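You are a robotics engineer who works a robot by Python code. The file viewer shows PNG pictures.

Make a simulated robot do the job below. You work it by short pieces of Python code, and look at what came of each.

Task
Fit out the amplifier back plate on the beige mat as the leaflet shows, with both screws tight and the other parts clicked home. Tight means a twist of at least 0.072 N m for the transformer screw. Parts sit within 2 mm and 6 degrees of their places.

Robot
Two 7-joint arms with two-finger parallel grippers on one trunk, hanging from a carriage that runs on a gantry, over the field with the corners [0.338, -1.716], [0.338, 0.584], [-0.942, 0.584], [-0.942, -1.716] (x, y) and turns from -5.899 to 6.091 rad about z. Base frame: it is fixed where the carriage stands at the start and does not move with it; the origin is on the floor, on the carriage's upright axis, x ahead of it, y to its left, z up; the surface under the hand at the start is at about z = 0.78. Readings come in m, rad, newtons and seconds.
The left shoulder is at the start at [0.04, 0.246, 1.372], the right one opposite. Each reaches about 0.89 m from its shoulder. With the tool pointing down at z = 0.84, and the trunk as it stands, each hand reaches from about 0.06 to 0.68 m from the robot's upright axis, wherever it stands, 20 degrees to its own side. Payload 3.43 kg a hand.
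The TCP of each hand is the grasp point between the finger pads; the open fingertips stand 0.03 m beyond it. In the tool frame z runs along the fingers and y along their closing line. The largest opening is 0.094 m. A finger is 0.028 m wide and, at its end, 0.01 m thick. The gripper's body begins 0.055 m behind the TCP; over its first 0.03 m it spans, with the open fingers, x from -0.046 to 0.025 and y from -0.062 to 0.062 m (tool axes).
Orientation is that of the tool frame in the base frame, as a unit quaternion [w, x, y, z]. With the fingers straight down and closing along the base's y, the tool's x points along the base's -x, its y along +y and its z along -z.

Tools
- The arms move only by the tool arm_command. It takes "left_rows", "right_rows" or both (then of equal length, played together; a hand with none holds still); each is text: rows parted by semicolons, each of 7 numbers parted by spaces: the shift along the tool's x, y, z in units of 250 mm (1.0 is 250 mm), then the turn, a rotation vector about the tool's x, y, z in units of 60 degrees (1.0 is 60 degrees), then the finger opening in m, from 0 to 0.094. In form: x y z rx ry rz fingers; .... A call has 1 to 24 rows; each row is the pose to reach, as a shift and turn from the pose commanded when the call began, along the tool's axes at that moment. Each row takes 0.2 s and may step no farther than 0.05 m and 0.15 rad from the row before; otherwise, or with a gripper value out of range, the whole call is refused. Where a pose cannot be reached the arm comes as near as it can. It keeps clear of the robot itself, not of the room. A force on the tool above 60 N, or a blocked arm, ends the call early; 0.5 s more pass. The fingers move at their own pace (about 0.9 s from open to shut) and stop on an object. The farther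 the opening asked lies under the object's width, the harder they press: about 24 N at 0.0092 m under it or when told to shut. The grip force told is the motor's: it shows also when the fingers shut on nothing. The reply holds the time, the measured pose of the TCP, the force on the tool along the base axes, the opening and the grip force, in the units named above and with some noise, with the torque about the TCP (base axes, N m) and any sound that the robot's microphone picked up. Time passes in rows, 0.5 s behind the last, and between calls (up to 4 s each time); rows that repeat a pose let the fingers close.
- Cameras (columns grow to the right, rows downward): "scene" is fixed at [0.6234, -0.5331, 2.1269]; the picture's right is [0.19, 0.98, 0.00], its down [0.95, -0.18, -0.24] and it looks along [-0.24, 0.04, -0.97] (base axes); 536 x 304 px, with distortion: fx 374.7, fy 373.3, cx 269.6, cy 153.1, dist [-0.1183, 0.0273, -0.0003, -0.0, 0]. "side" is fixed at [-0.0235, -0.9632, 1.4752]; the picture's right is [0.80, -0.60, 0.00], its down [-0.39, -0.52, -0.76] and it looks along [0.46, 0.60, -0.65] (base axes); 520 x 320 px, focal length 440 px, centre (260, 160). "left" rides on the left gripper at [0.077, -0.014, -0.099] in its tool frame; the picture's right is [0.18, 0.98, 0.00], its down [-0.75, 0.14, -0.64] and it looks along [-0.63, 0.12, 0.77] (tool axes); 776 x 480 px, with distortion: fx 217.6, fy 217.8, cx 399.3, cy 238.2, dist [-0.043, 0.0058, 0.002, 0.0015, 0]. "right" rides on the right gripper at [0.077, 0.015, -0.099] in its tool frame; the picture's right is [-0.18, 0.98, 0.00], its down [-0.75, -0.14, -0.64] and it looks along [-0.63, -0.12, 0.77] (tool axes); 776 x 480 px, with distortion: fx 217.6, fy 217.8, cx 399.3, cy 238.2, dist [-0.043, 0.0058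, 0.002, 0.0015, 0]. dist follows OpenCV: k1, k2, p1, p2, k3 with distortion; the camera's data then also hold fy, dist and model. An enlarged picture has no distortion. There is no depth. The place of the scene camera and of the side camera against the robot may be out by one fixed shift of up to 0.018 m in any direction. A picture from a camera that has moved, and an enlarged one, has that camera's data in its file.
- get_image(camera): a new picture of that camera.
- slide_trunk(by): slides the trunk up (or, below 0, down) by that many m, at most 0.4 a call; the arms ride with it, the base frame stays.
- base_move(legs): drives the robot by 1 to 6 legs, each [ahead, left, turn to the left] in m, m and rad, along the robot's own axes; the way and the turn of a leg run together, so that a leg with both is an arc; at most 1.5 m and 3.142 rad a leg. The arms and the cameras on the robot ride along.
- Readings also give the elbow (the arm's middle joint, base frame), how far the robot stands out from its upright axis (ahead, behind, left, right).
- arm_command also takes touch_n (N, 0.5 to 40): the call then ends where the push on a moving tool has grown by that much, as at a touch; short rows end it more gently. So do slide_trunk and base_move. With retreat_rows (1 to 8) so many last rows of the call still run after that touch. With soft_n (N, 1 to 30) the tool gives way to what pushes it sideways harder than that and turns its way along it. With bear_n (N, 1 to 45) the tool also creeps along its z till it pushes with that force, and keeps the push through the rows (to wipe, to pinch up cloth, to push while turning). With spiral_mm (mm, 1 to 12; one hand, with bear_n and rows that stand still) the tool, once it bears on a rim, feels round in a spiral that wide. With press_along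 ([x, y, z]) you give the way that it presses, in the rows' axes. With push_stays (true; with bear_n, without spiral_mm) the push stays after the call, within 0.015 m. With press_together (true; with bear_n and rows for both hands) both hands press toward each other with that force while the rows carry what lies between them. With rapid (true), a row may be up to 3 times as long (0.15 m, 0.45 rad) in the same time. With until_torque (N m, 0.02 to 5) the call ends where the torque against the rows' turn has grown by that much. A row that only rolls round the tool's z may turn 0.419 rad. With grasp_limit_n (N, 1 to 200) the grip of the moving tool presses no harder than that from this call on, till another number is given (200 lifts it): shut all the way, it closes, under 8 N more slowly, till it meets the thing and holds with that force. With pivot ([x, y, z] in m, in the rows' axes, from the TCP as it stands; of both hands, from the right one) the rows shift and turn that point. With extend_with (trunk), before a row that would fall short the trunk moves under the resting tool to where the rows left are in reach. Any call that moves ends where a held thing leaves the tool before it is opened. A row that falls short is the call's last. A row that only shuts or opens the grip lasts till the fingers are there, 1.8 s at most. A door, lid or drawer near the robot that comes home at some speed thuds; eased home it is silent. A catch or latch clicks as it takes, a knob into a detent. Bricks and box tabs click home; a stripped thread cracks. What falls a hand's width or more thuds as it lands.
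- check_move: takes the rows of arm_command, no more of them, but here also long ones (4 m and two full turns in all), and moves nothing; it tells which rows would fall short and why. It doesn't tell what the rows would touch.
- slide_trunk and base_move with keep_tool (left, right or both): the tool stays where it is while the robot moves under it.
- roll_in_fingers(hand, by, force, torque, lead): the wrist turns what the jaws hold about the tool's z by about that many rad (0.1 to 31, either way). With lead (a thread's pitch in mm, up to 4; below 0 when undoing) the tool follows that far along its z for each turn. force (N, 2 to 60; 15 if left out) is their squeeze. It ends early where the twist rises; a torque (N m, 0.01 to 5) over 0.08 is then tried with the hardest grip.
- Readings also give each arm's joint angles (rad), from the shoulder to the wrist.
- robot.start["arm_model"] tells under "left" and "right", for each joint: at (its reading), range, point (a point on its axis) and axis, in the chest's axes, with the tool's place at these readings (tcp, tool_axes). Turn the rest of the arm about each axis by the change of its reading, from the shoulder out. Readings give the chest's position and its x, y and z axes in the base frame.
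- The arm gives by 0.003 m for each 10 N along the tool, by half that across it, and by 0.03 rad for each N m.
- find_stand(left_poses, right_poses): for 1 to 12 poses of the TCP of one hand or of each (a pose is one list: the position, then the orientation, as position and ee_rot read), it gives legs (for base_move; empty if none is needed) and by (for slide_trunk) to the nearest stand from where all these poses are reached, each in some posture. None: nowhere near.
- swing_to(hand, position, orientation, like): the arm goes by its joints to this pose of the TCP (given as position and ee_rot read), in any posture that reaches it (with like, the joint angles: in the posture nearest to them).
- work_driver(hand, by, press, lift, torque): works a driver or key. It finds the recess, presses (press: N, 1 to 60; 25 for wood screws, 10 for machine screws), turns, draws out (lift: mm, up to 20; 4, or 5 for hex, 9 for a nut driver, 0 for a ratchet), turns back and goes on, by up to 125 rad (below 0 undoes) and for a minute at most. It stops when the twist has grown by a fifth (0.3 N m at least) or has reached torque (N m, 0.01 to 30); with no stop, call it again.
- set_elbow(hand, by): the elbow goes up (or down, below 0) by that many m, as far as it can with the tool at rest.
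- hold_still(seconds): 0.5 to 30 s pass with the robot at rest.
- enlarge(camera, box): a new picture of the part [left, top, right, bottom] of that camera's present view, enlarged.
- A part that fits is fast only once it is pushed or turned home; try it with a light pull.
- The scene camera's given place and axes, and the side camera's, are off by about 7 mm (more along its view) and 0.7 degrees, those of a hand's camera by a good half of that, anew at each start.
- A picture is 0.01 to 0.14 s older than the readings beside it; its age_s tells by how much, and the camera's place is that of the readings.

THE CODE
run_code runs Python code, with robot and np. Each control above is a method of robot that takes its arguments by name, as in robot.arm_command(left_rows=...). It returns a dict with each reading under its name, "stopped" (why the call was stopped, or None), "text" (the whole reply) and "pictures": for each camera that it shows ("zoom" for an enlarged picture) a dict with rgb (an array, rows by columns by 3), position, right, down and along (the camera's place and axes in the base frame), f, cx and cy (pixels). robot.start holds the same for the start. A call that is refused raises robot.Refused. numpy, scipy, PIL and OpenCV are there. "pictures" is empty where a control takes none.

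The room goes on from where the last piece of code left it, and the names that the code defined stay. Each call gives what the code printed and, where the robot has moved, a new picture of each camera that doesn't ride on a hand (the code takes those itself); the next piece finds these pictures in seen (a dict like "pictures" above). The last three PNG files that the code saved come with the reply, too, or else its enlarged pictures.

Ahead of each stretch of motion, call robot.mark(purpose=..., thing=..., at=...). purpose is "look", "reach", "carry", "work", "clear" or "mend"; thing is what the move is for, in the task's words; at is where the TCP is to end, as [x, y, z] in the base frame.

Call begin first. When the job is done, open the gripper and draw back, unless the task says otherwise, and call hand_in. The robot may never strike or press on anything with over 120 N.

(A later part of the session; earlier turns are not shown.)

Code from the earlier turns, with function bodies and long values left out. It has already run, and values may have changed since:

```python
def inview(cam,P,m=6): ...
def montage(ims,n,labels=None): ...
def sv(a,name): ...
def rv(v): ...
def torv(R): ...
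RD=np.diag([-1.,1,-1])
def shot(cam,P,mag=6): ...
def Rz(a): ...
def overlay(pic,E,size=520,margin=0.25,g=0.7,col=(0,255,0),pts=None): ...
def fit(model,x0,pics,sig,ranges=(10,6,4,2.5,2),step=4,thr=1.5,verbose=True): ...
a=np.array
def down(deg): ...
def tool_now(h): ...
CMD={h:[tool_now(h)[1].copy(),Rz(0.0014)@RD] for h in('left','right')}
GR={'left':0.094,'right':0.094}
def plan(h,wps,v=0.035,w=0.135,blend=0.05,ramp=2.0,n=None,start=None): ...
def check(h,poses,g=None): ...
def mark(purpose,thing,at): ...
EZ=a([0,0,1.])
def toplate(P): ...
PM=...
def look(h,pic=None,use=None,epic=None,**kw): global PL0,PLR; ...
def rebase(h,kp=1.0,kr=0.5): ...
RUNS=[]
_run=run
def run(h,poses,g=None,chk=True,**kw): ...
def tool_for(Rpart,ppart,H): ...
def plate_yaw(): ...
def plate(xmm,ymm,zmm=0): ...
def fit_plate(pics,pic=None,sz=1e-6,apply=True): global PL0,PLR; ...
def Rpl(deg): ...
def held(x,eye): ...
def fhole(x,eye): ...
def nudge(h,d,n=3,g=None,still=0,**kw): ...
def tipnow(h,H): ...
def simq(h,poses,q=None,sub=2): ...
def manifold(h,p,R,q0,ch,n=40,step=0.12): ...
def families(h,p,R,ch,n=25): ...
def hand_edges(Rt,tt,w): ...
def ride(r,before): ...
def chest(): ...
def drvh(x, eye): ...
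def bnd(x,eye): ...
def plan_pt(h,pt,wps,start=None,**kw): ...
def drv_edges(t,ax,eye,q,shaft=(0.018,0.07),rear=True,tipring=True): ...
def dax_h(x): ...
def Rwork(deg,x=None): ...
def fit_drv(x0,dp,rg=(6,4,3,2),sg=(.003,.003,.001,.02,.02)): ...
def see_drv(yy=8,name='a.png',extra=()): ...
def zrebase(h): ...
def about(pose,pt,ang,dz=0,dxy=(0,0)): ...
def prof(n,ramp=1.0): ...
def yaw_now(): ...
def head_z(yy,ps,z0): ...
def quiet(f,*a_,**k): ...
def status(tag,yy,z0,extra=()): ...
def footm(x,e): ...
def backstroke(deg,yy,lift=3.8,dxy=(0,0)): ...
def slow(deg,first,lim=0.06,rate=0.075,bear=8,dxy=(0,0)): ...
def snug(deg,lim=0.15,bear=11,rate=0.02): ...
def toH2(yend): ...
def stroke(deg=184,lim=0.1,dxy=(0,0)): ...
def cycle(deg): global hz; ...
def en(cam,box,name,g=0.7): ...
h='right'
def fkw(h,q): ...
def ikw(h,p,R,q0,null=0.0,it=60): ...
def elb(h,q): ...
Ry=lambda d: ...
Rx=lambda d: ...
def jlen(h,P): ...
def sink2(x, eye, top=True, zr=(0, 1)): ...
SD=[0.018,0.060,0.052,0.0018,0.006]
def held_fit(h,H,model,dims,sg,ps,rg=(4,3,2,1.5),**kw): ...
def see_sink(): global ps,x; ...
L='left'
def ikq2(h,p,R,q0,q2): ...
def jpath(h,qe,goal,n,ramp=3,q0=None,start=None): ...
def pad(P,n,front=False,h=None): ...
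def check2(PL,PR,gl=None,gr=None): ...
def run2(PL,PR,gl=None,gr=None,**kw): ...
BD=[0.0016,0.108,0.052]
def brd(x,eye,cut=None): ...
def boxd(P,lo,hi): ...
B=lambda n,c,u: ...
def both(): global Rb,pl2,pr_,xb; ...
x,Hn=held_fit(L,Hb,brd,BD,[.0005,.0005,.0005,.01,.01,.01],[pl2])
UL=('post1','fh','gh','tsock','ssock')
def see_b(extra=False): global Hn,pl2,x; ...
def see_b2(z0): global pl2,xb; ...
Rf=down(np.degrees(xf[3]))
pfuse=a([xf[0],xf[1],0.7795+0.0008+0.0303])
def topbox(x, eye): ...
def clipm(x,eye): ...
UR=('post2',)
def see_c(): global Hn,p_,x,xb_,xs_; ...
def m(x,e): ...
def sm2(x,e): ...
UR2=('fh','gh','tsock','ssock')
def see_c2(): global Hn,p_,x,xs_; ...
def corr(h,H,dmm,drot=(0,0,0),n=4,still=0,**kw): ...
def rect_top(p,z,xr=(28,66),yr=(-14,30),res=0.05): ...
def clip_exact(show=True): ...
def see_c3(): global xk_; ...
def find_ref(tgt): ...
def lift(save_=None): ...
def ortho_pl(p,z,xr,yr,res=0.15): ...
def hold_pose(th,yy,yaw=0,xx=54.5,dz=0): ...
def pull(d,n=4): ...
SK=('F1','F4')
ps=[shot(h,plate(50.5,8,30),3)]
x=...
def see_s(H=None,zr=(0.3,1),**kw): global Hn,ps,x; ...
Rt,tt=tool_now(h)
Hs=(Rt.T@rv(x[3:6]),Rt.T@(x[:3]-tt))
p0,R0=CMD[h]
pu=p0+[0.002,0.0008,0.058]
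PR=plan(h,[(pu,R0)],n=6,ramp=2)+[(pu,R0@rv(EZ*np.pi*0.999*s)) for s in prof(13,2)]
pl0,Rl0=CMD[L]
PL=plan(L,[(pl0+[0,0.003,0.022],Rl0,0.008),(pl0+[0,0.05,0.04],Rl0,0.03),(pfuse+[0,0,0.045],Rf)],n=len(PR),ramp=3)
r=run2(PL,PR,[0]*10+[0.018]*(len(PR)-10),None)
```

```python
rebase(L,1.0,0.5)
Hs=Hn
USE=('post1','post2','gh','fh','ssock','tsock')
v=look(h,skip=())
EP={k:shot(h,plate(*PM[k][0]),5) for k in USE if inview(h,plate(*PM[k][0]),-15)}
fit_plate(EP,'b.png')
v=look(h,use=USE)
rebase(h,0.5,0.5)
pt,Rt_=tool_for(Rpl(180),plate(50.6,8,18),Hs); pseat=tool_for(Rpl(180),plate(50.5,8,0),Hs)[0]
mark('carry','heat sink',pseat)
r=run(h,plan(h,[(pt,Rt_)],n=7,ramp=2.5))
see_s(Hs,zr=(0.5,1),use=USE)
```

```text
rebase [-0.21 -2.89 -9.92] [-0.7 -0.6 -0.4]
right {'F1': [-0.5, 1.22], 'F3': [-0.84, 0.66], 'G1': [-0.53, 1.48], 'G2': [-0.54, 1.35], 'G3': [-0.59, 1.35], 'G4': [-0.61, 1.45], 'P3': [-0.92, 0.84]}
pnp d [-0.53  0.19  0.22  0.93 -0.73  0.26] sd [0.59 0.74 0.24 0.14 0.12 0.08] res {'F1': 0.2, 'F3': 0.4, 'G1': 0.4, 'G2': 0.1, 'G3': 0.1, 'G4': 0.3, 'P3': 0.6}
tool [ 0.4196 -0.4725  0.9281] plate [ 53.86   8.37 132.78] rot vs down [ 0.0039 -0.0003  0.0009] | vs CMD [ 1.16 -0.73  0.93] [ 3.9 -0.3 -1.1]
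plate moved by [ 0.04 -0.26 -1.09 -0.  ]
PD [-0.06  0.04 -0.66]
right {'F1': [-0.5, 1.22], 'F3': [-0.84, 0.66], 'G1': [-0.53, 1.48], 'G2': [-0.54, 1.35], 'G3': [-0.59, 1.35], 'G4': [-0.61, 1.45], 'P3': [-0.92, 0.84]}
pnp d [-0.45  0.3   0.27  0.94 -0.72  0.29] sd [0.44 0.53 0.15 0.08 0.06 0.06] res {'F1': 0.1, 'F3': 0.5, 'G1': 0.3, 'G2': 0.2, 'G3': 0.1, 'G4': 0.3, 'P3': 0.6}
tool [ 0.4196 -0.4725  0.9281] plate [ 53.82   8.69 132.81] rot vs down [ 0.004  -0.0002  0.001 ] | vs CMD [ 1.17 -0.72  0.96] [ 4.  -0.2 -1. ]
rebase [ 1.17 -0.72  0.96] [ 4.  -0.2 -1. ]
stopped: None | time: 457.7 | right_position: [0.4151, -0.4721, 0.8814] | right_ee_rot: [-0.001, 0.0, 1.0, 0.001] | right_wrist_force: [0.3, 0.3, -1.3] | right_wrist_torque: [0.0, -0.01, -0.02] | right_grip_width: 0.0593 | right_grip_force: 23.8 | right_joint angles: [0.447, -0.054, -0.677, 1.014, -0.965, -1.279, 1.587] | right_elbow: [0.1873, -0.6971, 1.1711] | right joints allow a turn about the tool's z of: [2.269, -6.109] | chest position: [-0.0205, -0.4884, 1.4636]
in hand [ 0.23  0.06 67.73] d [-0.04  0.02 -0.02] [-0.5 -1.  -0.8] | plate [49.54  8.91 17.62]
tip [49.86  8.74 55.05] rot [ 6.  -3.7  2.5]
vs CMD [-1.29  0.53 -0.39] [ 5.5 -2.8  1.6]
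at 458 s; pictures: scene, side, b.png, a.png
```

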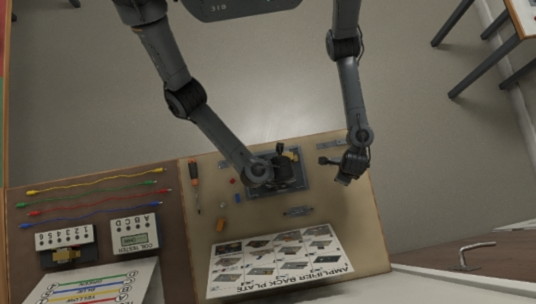

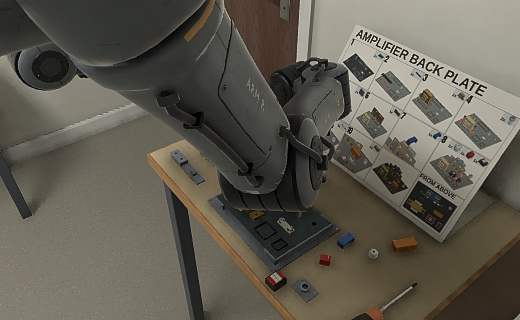

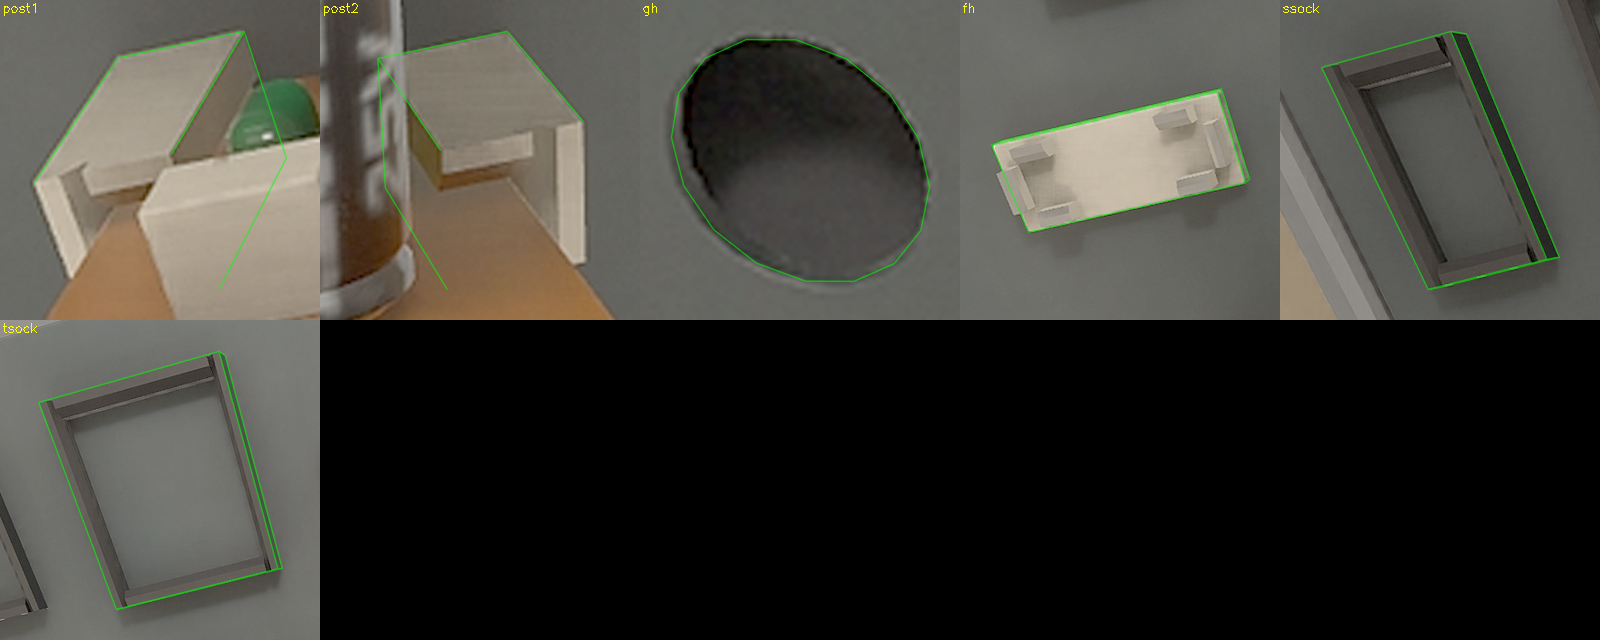

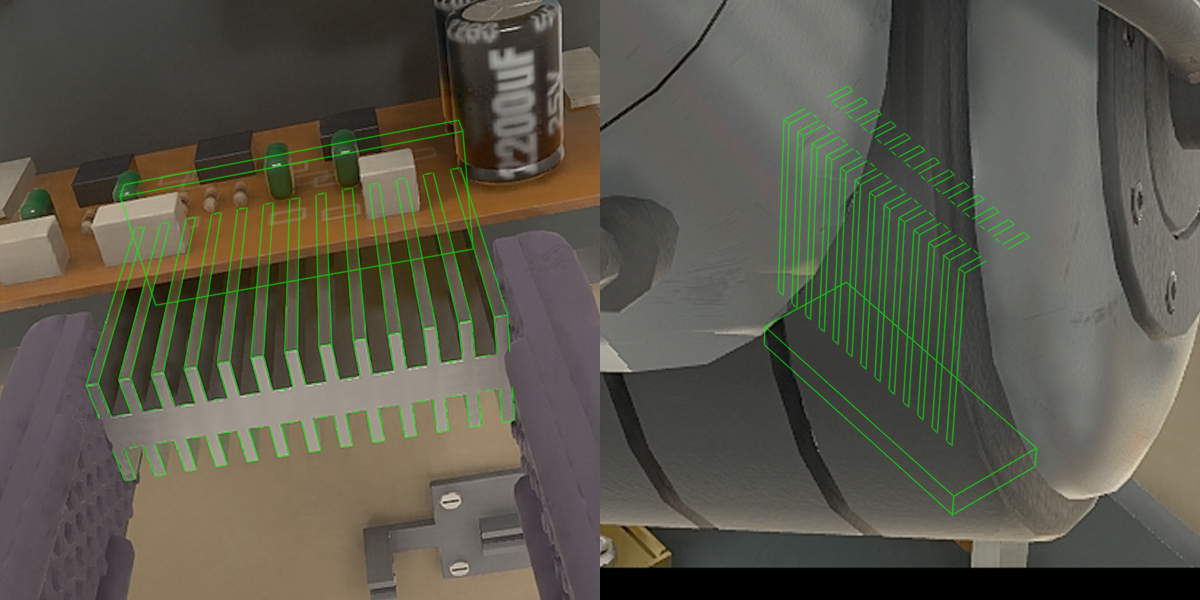

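```python
import inspect
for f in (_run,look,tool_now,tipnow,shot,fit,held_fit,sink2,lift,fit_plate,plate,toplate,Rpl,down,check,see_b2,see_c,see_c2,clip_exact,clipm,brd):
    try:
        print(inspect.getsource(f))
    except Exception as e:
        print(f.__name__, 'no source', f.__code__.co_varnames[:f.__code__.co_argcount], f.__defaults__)
see_s(Hs,zr=(0.5,1),use=USE)
```

```text
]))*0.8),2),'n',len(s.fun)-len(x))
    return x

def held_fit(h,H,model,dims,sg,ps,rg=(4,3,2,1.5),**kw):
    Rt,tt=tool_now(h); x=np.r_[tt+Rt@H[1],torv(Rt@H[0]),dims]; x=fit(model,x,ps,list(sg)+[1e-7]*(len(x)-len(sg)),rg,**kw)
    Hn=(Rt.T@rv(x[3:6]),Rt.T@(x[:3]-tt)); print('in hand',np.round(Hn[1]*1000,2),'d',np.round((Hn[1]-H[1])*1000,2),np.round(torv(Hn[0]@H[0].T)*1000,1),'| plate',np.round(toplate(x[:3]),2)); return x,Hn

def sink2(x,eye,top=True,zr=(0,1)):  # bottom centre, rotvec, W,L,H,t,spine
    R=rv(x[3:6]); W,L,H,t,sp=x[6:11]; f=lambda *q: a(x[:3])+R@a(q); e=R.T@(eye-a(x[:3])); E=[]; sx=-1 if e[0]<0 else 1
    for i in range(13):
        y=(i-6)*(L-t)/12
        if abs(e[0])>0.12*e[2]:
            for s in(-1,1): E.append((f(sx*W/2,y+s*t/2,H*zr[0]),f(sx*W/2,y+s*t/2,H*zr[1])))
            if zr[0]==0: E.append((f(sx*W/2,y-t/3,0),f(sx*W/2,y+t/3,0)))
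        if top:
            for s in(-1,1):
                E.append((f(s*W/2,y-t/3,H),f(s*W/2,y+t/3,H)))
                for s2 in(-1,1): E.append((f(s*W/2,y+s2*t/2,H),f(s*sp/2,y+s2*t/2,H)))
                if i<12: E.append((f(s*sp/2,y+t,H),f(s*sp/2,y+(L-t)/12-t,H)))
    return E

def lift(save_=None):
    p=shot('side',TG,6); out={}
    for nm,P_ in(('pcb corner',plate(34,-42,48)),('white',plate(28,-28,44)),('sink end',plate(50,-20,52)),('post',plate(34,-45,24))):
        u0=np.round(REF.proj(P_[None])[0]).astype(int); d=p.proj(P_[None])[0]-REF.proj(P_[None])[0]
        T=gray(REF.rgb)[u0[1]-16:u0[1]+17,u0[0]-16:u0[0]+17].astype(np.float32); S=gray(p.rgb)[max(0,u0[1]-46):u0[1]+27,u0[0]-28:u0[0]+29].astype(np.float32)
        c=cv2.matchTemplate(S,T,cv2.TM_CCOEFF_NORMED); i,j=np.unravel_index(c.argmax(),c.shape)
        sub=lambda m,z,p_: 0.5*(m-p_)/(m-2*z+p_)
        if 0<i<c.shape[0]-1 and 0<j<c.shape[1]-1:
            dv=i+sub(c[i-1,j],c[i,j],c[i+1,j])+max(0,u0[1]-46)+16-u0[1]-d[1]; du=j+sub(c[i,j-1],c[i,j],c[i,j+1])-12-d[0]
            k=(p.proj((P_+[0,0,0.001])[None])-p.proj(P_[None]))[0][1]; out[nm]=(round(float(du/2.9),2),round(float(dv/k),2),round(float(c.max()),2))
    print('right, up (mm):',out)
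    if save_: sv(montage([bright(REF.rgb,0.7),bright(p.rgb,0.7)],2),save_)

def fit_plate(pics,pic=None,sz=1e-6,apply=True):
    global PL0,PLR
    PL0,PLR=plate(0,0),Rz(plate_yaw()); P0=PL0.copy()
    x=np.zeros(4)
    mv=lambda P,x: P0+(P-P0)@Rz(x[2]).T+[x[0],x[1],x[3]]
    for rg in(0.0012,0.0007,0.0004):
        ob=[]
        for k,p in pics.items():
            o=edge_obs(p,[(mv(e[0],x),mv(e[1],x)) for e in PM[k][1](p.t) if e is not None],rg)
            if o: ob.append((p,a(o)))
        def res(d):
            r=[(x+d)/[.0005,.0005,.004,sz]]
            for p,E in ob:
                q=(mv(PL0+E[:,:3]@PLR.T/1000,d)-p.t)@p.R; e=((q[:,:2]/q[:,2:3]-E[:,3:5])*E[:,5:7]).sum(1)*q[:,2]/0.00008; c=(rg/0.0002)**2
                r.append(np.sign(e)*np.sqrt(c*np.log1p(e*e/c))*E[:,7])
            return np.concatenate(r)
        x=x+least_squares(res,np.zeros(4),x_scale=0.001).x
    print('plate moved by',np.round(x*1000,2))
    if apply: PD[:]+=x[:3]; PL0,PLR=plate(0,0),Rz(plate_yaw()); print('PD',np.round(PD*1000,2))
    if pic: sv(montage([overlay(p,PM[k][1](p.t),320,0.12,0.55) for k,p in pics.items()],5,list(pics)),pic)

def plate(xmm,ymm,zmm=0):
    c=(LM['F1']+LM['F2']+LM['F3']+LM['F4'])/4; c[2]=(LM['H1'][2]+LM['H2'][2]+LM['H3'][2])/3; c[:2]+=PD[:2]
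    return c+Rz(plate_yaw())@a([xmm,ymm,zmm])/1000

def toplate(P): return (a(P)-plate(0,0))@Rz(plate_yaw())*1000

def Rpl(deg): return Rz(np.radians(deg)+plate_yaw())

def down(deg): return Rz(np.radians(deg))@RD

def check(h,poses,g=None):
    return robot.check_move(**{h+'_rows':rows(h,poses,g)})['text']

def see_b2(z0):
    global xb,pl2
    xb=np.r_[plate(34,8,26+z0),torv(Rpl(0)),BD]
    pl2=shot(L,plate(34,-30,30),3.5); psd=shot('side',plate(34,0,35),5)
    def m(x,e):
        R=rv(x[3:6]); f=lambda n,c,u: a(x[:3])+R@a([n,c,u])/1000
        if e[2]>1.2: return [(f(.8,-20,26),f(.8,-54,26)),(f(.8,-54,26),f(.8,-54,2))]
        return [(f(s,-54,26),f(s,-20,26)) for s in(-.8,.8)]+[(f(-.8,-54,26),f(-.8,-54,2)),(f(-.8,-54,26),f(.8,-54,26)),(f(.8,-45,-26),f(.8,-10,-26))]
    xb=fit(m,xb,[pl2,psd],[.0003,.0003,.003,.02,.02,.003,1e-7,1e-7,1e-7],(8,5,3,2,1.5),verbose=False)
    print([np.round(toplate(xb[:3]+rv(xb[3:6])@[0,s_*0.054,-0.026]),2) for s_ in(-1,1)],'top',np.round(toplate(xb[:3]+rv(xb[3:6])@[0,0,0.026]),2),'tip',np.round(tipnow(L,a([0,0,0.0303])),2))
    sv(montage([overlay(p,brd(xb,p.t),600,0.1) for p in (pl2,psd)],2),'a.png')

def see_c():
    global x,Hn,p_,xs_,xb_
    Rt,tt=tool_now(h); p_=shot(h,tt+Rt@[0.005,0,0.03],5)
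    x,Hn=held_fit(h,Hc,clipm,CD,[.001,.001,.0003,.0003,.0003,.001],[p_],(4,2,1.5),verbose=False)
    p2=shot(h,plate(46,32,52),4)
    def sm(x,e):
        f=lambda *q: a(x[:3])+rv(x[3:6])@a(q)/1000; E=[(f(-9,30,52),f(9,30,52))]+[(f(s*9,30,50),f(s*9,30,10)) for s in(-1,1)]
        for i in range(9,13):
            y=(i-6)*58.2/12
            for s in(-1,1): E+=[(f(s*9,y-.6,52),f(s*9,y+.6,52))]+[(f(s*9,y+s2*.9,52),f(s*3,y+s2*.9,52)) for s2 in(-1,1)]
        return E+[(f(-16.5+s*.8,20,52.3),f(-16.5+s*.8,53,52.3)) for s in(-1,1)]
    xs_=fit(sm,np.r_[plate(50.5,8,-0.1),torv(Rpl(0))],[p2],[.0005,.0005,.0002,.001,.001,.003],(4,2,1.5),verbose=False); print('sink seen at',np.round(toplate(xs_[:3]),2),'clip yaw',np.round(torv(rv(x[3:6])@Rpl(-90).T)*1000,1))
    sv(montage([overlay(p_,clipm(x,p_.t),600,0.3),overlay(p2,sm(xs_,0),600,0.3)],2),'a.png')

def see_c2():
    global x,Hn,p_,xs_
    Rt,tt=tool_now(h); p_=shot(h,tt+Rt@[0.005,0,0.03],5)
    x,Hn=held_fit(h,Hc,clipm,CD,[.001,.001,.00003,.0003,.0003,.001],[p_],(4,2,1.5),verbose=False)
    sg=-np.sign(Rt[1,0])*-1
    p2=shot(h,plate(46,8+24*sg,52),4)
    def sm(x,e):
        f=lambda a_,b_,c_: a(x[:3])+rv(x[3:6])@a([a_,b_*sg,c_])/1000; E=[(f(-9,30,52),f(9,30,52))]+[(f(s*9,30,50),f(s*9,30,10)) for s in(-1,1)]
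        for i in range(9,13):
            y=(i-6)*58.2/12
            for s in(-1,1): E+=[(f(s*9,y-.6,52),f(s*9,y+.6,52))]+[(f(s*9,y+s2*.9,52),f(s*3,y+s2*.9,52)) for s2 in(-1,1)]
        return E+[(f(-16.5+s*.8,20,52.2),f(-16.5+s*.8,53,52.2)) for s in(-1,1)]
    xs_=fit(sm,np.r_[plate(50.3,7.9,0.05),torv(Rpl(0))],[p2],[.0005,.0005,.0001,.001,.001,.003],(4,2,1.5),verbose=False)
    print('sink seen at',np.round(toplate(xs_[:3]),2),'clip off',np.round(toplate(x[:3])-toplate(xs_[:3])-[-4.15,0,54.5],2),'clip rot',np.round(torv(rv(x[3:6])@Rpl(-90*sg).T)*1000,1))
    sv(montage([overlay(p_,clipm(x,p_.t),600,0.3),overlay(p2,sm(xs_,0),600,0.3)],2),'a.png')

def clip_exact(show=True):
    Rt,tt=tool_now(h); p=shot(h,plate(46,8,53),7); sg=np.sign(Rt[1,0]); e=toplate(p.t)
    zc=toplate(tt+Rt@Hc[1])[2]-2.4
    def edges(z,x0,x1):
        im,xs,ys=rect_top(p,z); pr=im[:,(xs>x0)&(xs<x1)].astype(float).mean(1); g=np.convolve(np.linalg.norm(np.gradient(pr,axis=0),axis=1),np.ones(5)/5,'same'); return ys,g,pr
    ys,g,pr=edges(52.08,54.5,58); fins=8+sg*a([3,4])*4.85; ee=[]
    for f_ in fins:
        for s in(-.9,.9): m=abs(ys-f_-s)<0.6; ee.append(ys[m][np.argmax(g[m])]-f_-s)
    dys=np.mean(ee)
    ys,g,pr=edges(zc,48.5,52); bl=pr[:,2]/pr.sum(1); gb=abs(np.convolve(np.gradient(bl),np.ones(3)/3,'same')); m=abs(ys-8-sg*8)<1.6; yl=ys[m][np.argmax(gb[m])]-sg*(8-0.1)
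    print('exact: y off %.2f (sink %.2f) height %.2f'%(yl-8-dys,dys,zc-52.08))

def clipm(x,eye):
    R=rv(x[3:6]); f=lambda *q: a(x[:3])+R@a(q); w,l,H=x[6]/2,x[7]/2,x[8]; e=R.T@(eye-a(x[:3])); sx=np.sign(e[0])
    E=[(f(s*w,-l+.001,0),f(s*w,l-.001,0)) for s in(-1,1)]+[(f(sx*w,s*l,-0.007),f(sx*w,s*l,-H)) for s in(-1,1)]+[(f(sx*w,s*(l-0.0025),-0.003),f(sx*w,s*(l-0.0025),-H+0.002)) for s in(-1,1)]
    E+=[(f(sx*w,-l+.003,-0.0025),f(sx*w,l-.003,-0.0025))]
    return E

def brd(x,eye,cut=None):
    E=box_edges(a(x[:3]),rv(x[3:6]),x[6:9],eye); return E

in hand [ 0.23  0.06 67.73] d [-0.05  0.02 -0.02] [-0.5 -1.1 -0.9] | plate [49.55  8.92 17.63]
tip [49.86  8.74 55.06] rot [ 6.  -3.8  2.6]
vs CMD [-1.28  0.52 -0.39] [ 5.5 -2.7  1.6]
at 458 s; pictures: a.png
```

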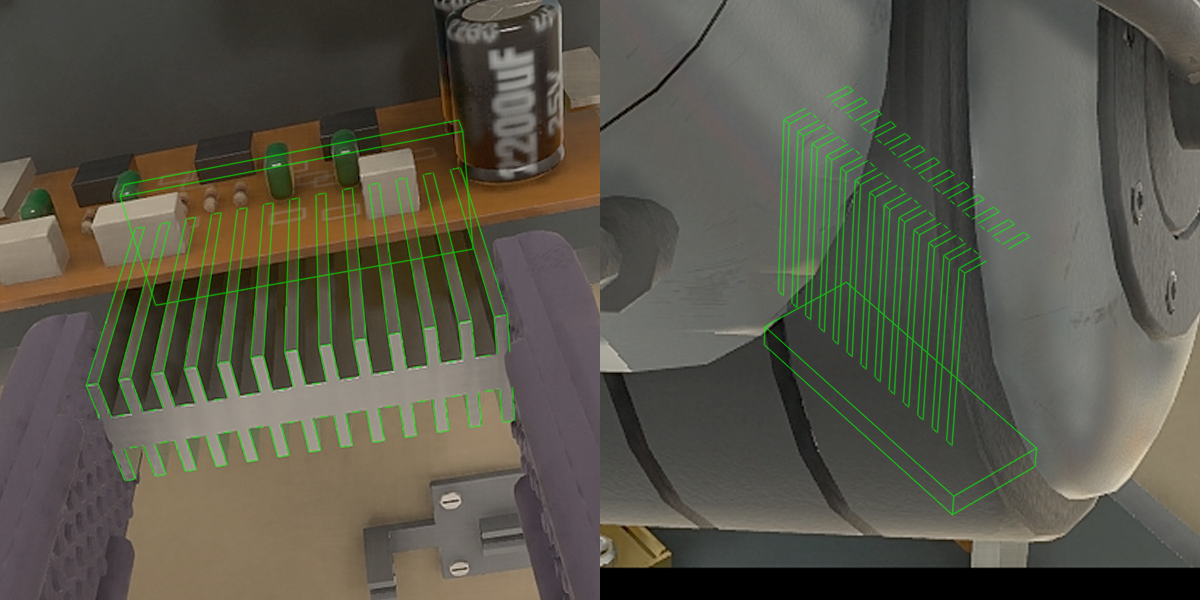

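```python
p0,R0=CMD[h]
P=plan(h,[(p0+a([0.6,-0.45,-1.5])/1000,R0),(p0+a([0.65,-0.55,-11.0])/1000,R0)],n=6,ramp=1.5)
r=run(h,P,touch_n=5)
see_s(Hs,zr=(0.7,1),use=USE)
```

```text
stopped: None | time: 459.4 | right_position: [0.4178, -0.4735, 0.8696] | right_ee_rot: [0.0, 0.0, 1.0, 0.001] | right_wrist_force: [-0.1, -0.1, -0.2] | right_wrist_torque: [0.0, 0.0, 0.0] | right_grip_width: 0.0593 | right_grip_force: 24.1 | right_joint angles: [0.464, -0.052, -0.714, 0.967, -0.913, -1.234, 1.557] | right_elbow: [0.1921, -0.6974, 1.1733] | right joints allow a turn about the tool's z of: [2.094, -6.109] | chest position: [-0.0205, -0.4884, 1.4637]
in hand [ 0.21  0.15 67.71] d [-0.07  0.11 -0.04] [-2.2 -1.8 -1.6] | plate [51.83  9.25  6.7 ]
tip [52.11  9.01 44.11] rot [ 7.  -5.   3.9]
vs CMD [ 0.3   1.37 -0.33] [ 4.8 -3.2  2.3]
at 459 s; pictures: scene, side, a.png
```

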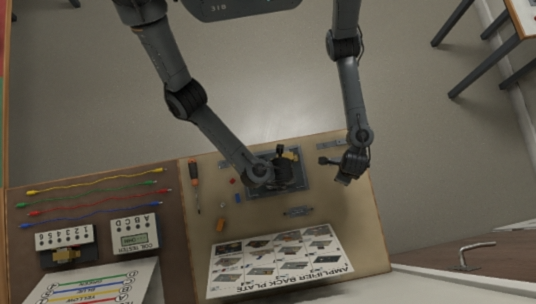

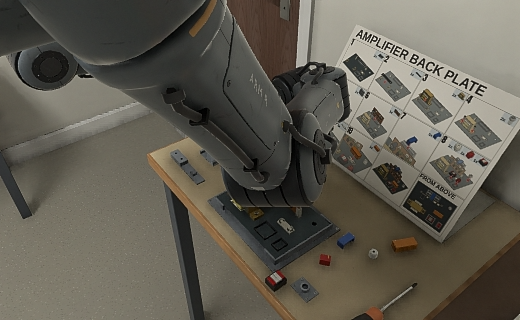

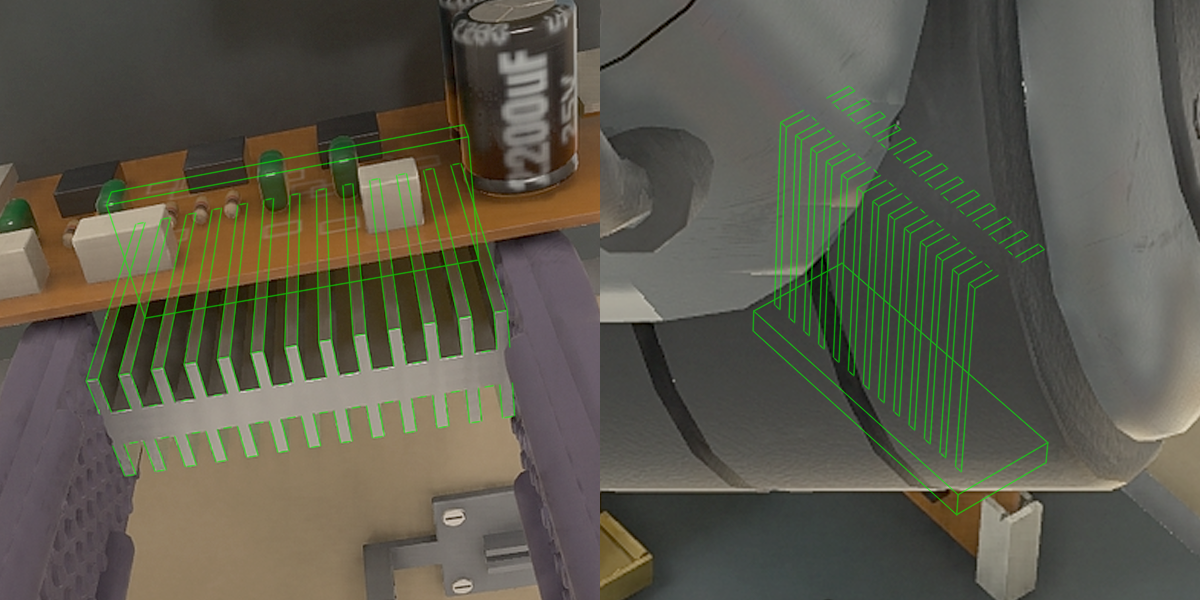

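```python
r=quiet(corr,h,Hs,[-0.9,-0.85,-0.8],[-2,1.5,-2],n=3,touch_n=5); print(r['stopped'],r['right_wrist_force'])
see_s(Hs,zr=(0.7,1),use=USE)
```

```text
None [-0.4, 0.6, -0.8]
in hand [ 0.24  0.17 67.7 ] d [-0.03  0.13 -0.05] [-2.6 -1.2 -1.4] | plate [51.11  8.3   5.79]
tip [51.45  8.03 43.19] rot [ 7.7 -3.8  3.3]
vs CMD [ 0.46  1.09 -0.45] [ 7.2 -4.1  3.9]
at 460 s; pictures: scene, side, a.png
```

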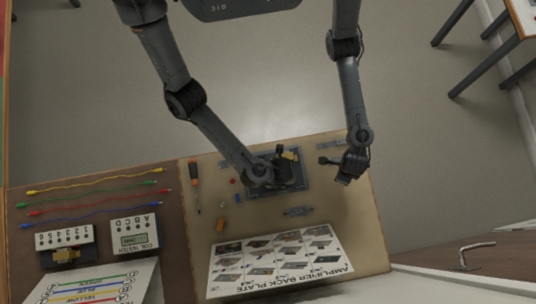

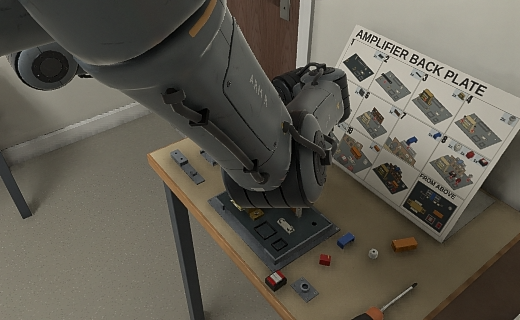

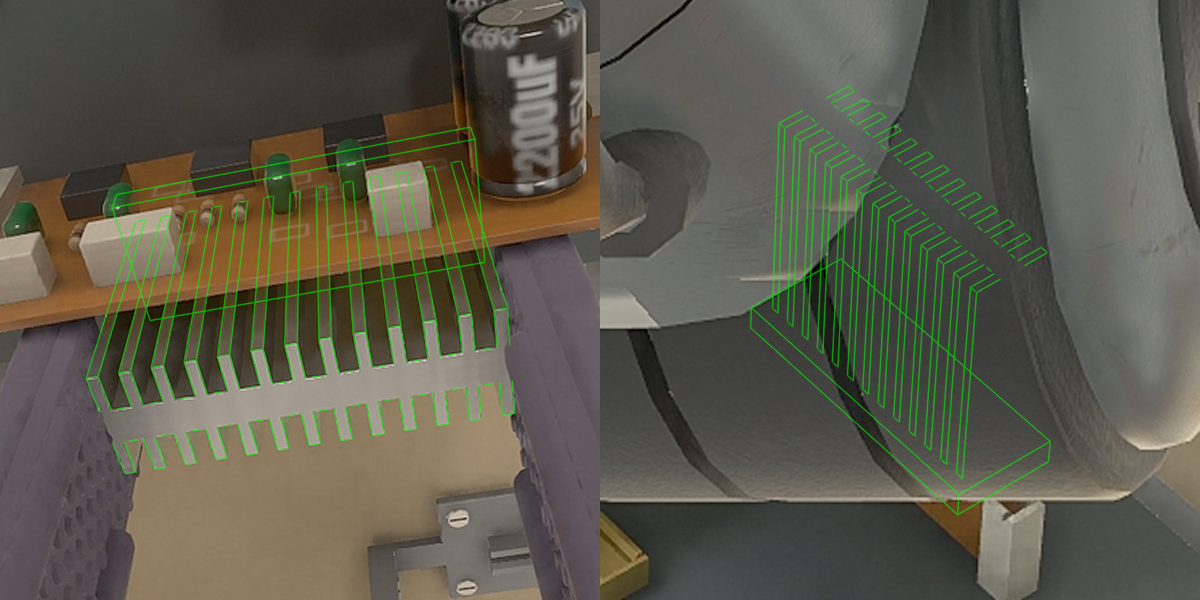

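```python
mark('work','heat sink',pseat)
r=nudge(h,[-0.5,-0.3,-12],n=8,touch_n=18)
see_s(Hs,zr=(0.7,1),use=USE)
```

```text
stopped: stopped in row 8 (right hand): the force on the tool changed by as much as was asked; the commanded pose now lies on the row's line, as far along as the tool got | time: 462.6 | right_position: [0.4169, -0.4739, 0.8639] | right_ee_rot: [-0.002, 0.001, 1.0, -0.002] | right_wrist_force: [-0.8, 0.3, 0.2] | right_wrist_torque: [0.09, 0.03, 0.01] | right_grip_width: 0.0593 | right_grip_force: 23.9 | right_joint angles: [0.468, -0.054, -0.73, 0.946, -0.887, -1.222, 1.543] | right_elbow: [0.193, -0.699, 1.1723] | right joints allow a turn about the tool's z of: [1.92, -5.934] | chest position: [-0.0205, -0.4884, 1.4635] | heard: snap | stopped in row 8 (right hand): the force on the tool changed by as much as was asked; the commanded pose now lies on the row's line, as far along as the tool got
in hand [ 0.22  0.15 67.72] d [-0.05  0.11 -0.03] [-2.3 -1.6 -1.4] | plate [50.59  8.07  0.03]
tip [50.96  8.07 37.45] rot [ 0.6 -2.5  2.2]
vs CMD [0.52 1.64 5.8 ] [ 0.3 -2.4  2.7]
at 463 s; pictures: scene, side, a.png
```

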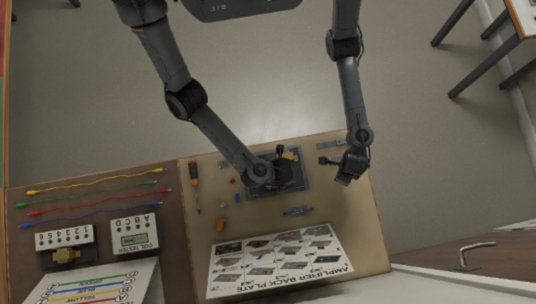

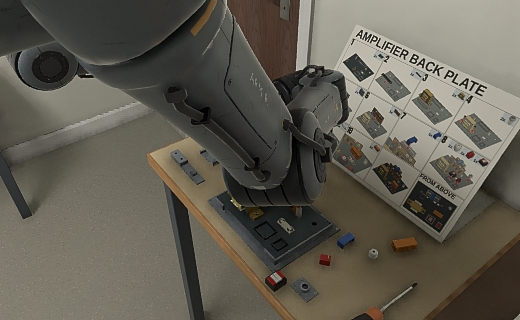

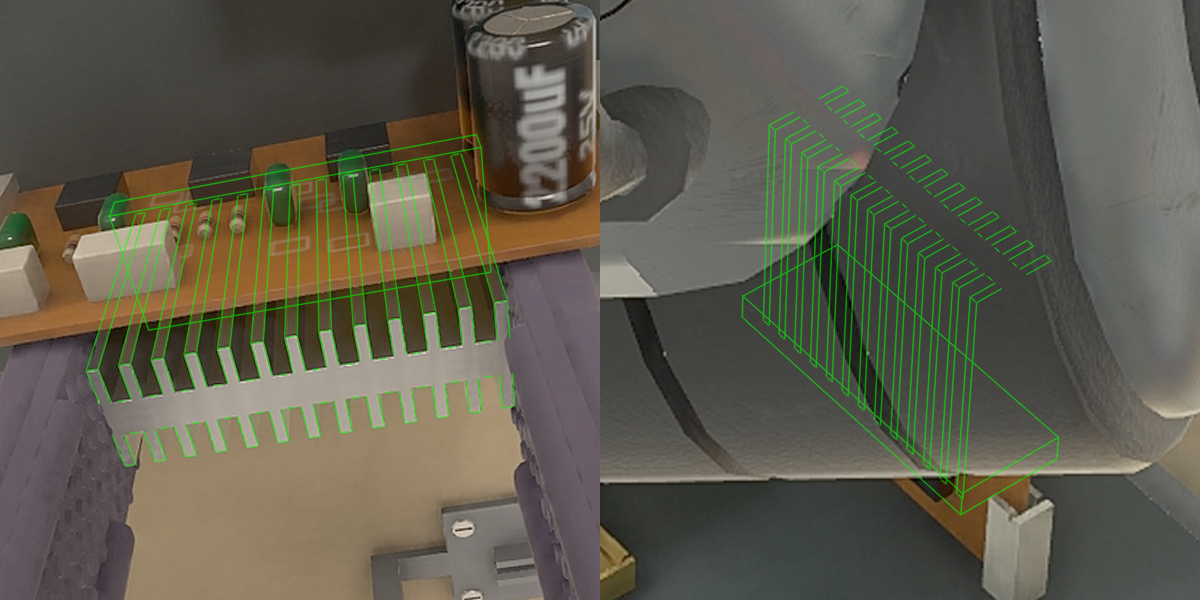

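```python
zrebase(h)
r=quiet(nudge,h,[0,0,1.6],n=2,still=2); print(r['time'],r['stopped'],r.get('heard'),r['right_mean force'],r['right_wrist_torque'])
see_s(Hs,zr=(0.7,1),use=USE)
print([ (i,k['h'],len(k['poses']),k['kw'],k['r']['time'],np.round(toplate(k['poses'][-1][0]+k['poses'][-1][1]@[0,0,0.0303]),1).tolist(),k['r'].get(k['h']+'_grip_width'),k['r'].get('heard')) for i,k in enumerate(RUNS)][-40:])
```

```text
463.4 None None [1.56, 0.91, -5.42] [0.08, -0.17, -0.03]
in hand [ 0.2   0.18 67.73] d [-0.08  0.14 -0.02] [-2.8 -1.9 -1.4] | plate [50.76  8.08  0.43]
tip [51.15  8.02 37.85] rot [ 2.1 -1.5 -0.8]
vs CMD [ 0.75  1.55 -0.86] [ 1.3 -1.2 -0.1]
[(122, 'right', 11, {}, 403.2, [45.6, 6.7, 40.1], 0.0316, None), (123, 'right', 3, {}, 404.0, [46.1, 7.2, 46.1], 0.0316, None), (124, 'right', 1, {}, 404.8, [46.1, 7.2, 46.1], 0.0398, None), (125, 'right', 3, {}, 405.7, [46.5, 8.0, 59.6], 0.0398, None), (126, 'right', 1, {}, 406.7, [46.5, 8.0, 59.6], 0.0, None), (127, 'right', 11, {}, 409.0, [45.0, 6.3, 40.6], 0.0, None), (128, 'right', 5, {}, 411.1, [47.2, 7.7, 58.1], 0.0398, None), (129, 'right', 3, {}, 412.0, [46.8, 7.4, 50.3], 0.0398, None), (130, 'right', 1, {}, 413.0, [46.8, 7.4, 50.3], 0.0319, None), (131, 'right', 4, {}, 413.9, [46.8, 7.4, 53.3], 0.0319, None), (132, 'right', 7, {}, 415.7, [54.8, 7.4, 64.1], 0.0319, None), (133, 'right', 6, {'touch_n': 3}, 417.1, [54.1, 6.6, 54.6], 0.0319, None), (134, 'right', 7, {}, 418.6, [54.1, 6.6, 51.8], 0.0319, None), (135, 'right', 3, {}, 419.8, [54.1, 6.6, 51.8], 0.0367, 'snap'), (136, 'right', 1, {}, 420.8, [54.1, 6.6, 51.8], 0.0316, None), (137, 'right', 5, {}, 421.9, [54.4, 6.8, 54.3], 0.0316, None), (138, 'right', 4, {}, 422.8, [54.6, 6.9, 55.8], 0.0316, None), (139, 'right', 3, {}, 423.6, [54.2, 6.6, 52.0], 0.0316, None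), (140, 'left', 12, {}, 426.4, [54.7, 84.3, 21.3], 0.0, None), (141, 'left', 7, {'touch_n': 4}, 428.5, [54.7, 62.3, 2.3], 0.0, None), (142, 'left', 5, {'bear_n': 25, 'press_along': [0.0, 0.7071, 0.7071], 'push_stays': True}, 429.7, [54.7, 62.3, 6.7], 0.0, None), (143, 'right', 6, {}, 431.0, [54.7, 6.9, 57.2], 0.0316, 'pop'), (144, 'right', 11, {}, 433.7, [71.2, -147.0, 1.7], 0.0316, None), (145, 'right', 3, {}, 434.7, [71.2, -147.0, -4.6], 0.0316, None), (146, 'right', 1, {}, 435.4, [71.2, -147.0, -4.6], 0.0404, None), (147, 'right', 10, {}, 437.8, [34.0, -40.2, 56.7], 0.0124, None), (148, 'right', 4, {'touch_n': 4}, 439.5, [33.4, -40.9, 47.0], 0.0124, None), (149, 'right', 1, {}, 440.5, [33.4, -40.9, 47.0], 0.0007, None), (150, 'right', 6, {}, 441.8, [33.8, -40.6, 52.2], 0.0007, 'pop'), (151, 'right', 1, {}, 442.8, [33.8, -40.6, 52.2], 0.0117, None), (152, 'right', 14, {}, 446.1, [52.5, 8.3, 58.1], 0.0704, None), (153, 'right', 3, {}, 446.9, [50.2, 8.3, 55.1], 0.0704, None), (154, 'right', 5, {'touch_n': 3}, 448.4, [50.2, 8.3, 38.1], 0.0704, None), (155, 'right', 1, {}, 449.7, [50.2, 8.3, 38.1], 0.0593, None), (156, 'right', 6, {}, 451.0, [50.7, 8.6, 43.5], 0.0593, 'pop'), (157, 'right', 7, {}, 457.7, [51.1, 8.1, 55.4], 0.0593, None), (158, 'right', 6, {'touch_n': 5}, 459.4, [51.7, 7.5, 44.4], 0.0593, None), (159, 'right', 3, {'touch_n': 5}, 460.3, [50.9, 6.7, 43.6], 0.0593, None), (160, 'right', 8, {'touch_n': 18}, 462.6, [50.4, 6.4, 31.6], 0.0593, 'snap'), (161, 'right', 4, {}, 463.4, [50.4, 6.4, 38.7], 0.0593, None)]
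at 463 s; pictures: scene, side, a.png
```

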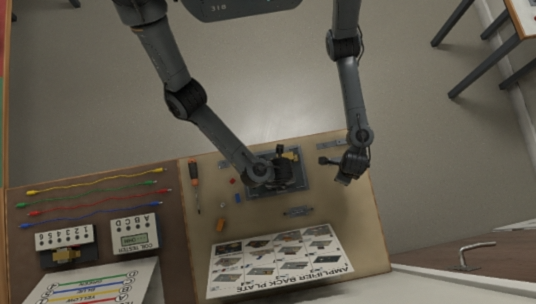

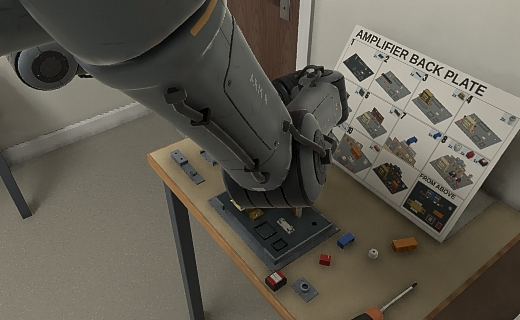

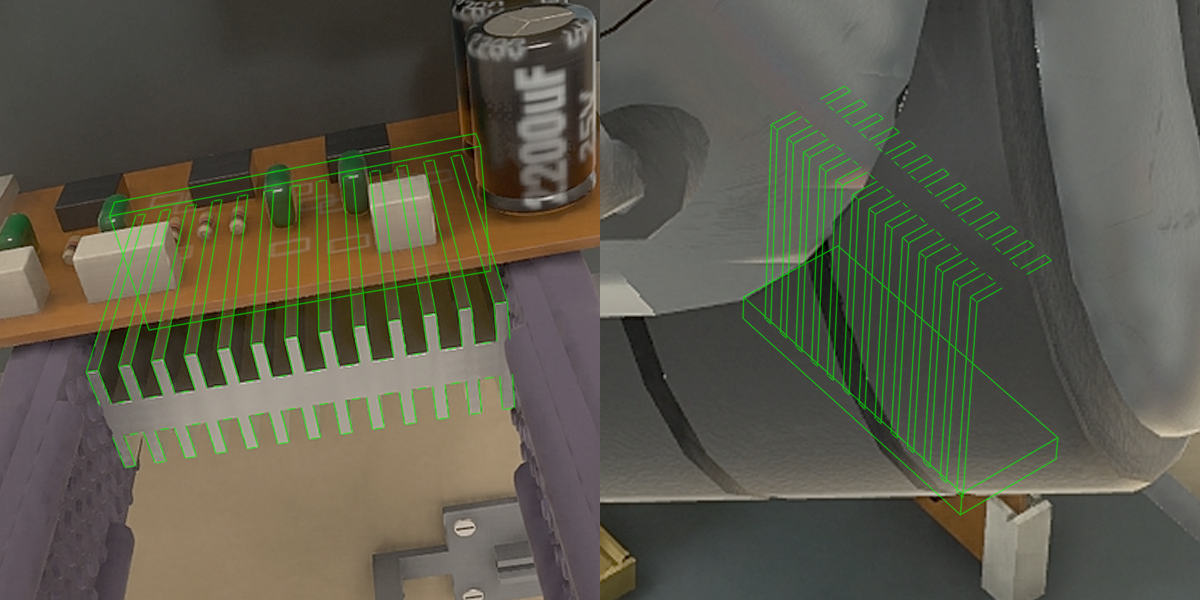

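```python
TIP=a([0,0,0.0303])
p0,R0=CMD[h]
mark('clear','heat sink',p0+[0,0,0.026])
r=quiet(nudge,h,[0.3,0.5,-1.3],n=1,g=[0.0],still=0) if False else None
P=[(p0+a([0.2,0.3,-1.2])/1000,R0)]*2
r=quiet(run,h,P,[GR[h],0.071]); print(r['time'],r['right_grip_width'],r['right_wrist_force'],r.get('heard'))
Rb=Rpl(90)@RD if False else Rz(plate_yaw())@down(90)
pb=plate(34,-40.5,57.5)-Rb@TIP
print(np.round(torv(RUNS[147]['poses'][-1][1]@Rb.T)*1000,1))
p0,R0=CMD[h]
mark('reach','circuit board',plate(34,-40.5,49)-Rb@TIP)
P=plan(h,[(p0+[0,0,0.030],R0),(pb+[0,0,0.012],Rb),(pb,Rb)],v=0.025,w=0.14,blend=0.008)
print(len(P),[np.round(toplate(p+R@TIP),1).tolist()+[round(np.degrees(np.linalg.norm(torv(R@R0.T))),1)] for p,R in P])
```

```text
464.3 0.0711 [-1.1, -0.6, 0.5] None
[0.  0.  1.1]
15 [[50.6, 6.7, 43.7, np.float64(0.0)], [50.5, 6.5, 62.2, np.float64(0.0)], [49.2, 2.7, 67.1, np.float64(6.7)], [47.9, -0.9, 67.8, np.float64(14.6)], [46.5, -5.1, 68.0, np.float64(22.5)], [45.0, -9.2, 68.2, np.float64(30.4)], [43.6, -13.4, 68.4, np.float64(38.3)], [42.1, -17.5, 68.5, np.float64(46.2)], [40.6, -21.7, 68.7, np.float64(54.1)], [39.2, -25.8, 68.9, np.float64(62.0)], [37.7, -29.9, 69.1, np.float64(70.0)], [36.3, -34.0, 69.2, np.float64(77.9)], [35.1, -37.3, 68.6, np.float64(85.8)], [34.0, -40.5, 63.7, np.float64(90.2)], [34.0, -40.5, 57.5, np.float64(90.2)]]
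at 464 s; pictures: scene, side
```

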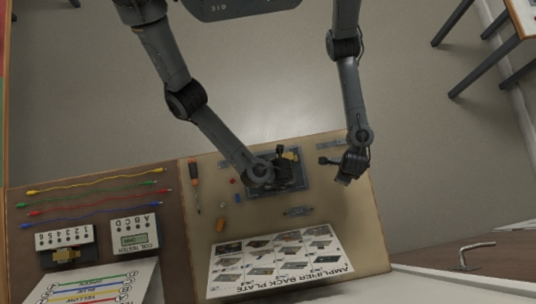

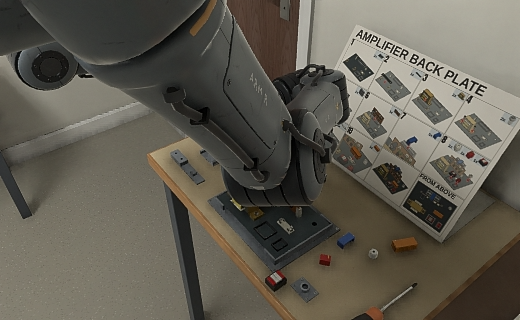

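```python
P=plan(h,[(p0+[0.004,0,0.030],R0),(pb+[0,0,0.012],Rb),(pb,Rb)],v=0.022,w=0.14,blend=0.008)
g=[0.071]*4+[0.0124]*(len(P)-4)
r=run(h,P,g)
print(USE,UR,UR2,UL,SK)
v=look(h,use=UR2,skip=SK,epic='e.png')
print(np.round(tipnow(h,TIP),2))
xb=np.r_[plate(34,8,27.2),torv(Rpl(0)),BD]
pp=[shot(h,plate(34,-30,50),3.5),shot('side',plate(34,0,35),5)]
sv(montage([overlay(p,brd(xb,p.t),600,0.1) for p in pp],2),'a.png')
```

```text
stopped: None | time: 467.9 | right_position: [0.3984, -0.5208, 0.8859] | right_ee_rot: [0.0, -0.707, 0.707, -0.001] | right_wrist_force: [-0.6, -0.2, 0.0] | right_wrist_torque: [-0.05, -0.01, 0.0] | right_grip_width: 0.0122 | right_grip_force: 0.2 | right_joint angles: [0.599, 0.147, -1.009, 1.133, -1.267, -0.97, 0.531] | right_elbow: [0.2257, -0.7578, 1.195] | right joints allow a turn about the tool's z of: [4.712, -4.538] | chest position: [-0.0205, -0.4883, 1.4637]
('post1', 'post2', 'gh', 'fh', 'ssock', 'tsock') ('post2',) ('fh', 'gh', 'tsock', 'ssock') ('post1', 'fh', 'gh', 'tsock', 'ssock') ('F1', 'F4')
right {'P1': [0.18, 1.16], 'P2': [0.2, 1.05], 'P3': [0.06, 0.77]}
pnp d [-5.3   0.64  3.71  0.87  0.07 -0.62] sd [1.12 0.75 0.3  0.08 0.1  0.09] res {'P1': 0.8, 'P2': 1.6, 'P3': 2.8}
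tool [ 0.3993 -0.5206  0.8847] plate [ 33.5  -39.48  89.43] rot vs down [-0.0047  0.0016  1.5714] | vs CMD [-0.5   1.02  1.63] [-4.  -2.   1.1]
[ 33.56 -39.6   59.13]
at 468 s; pictures: scene, side, e.png, a.png
```

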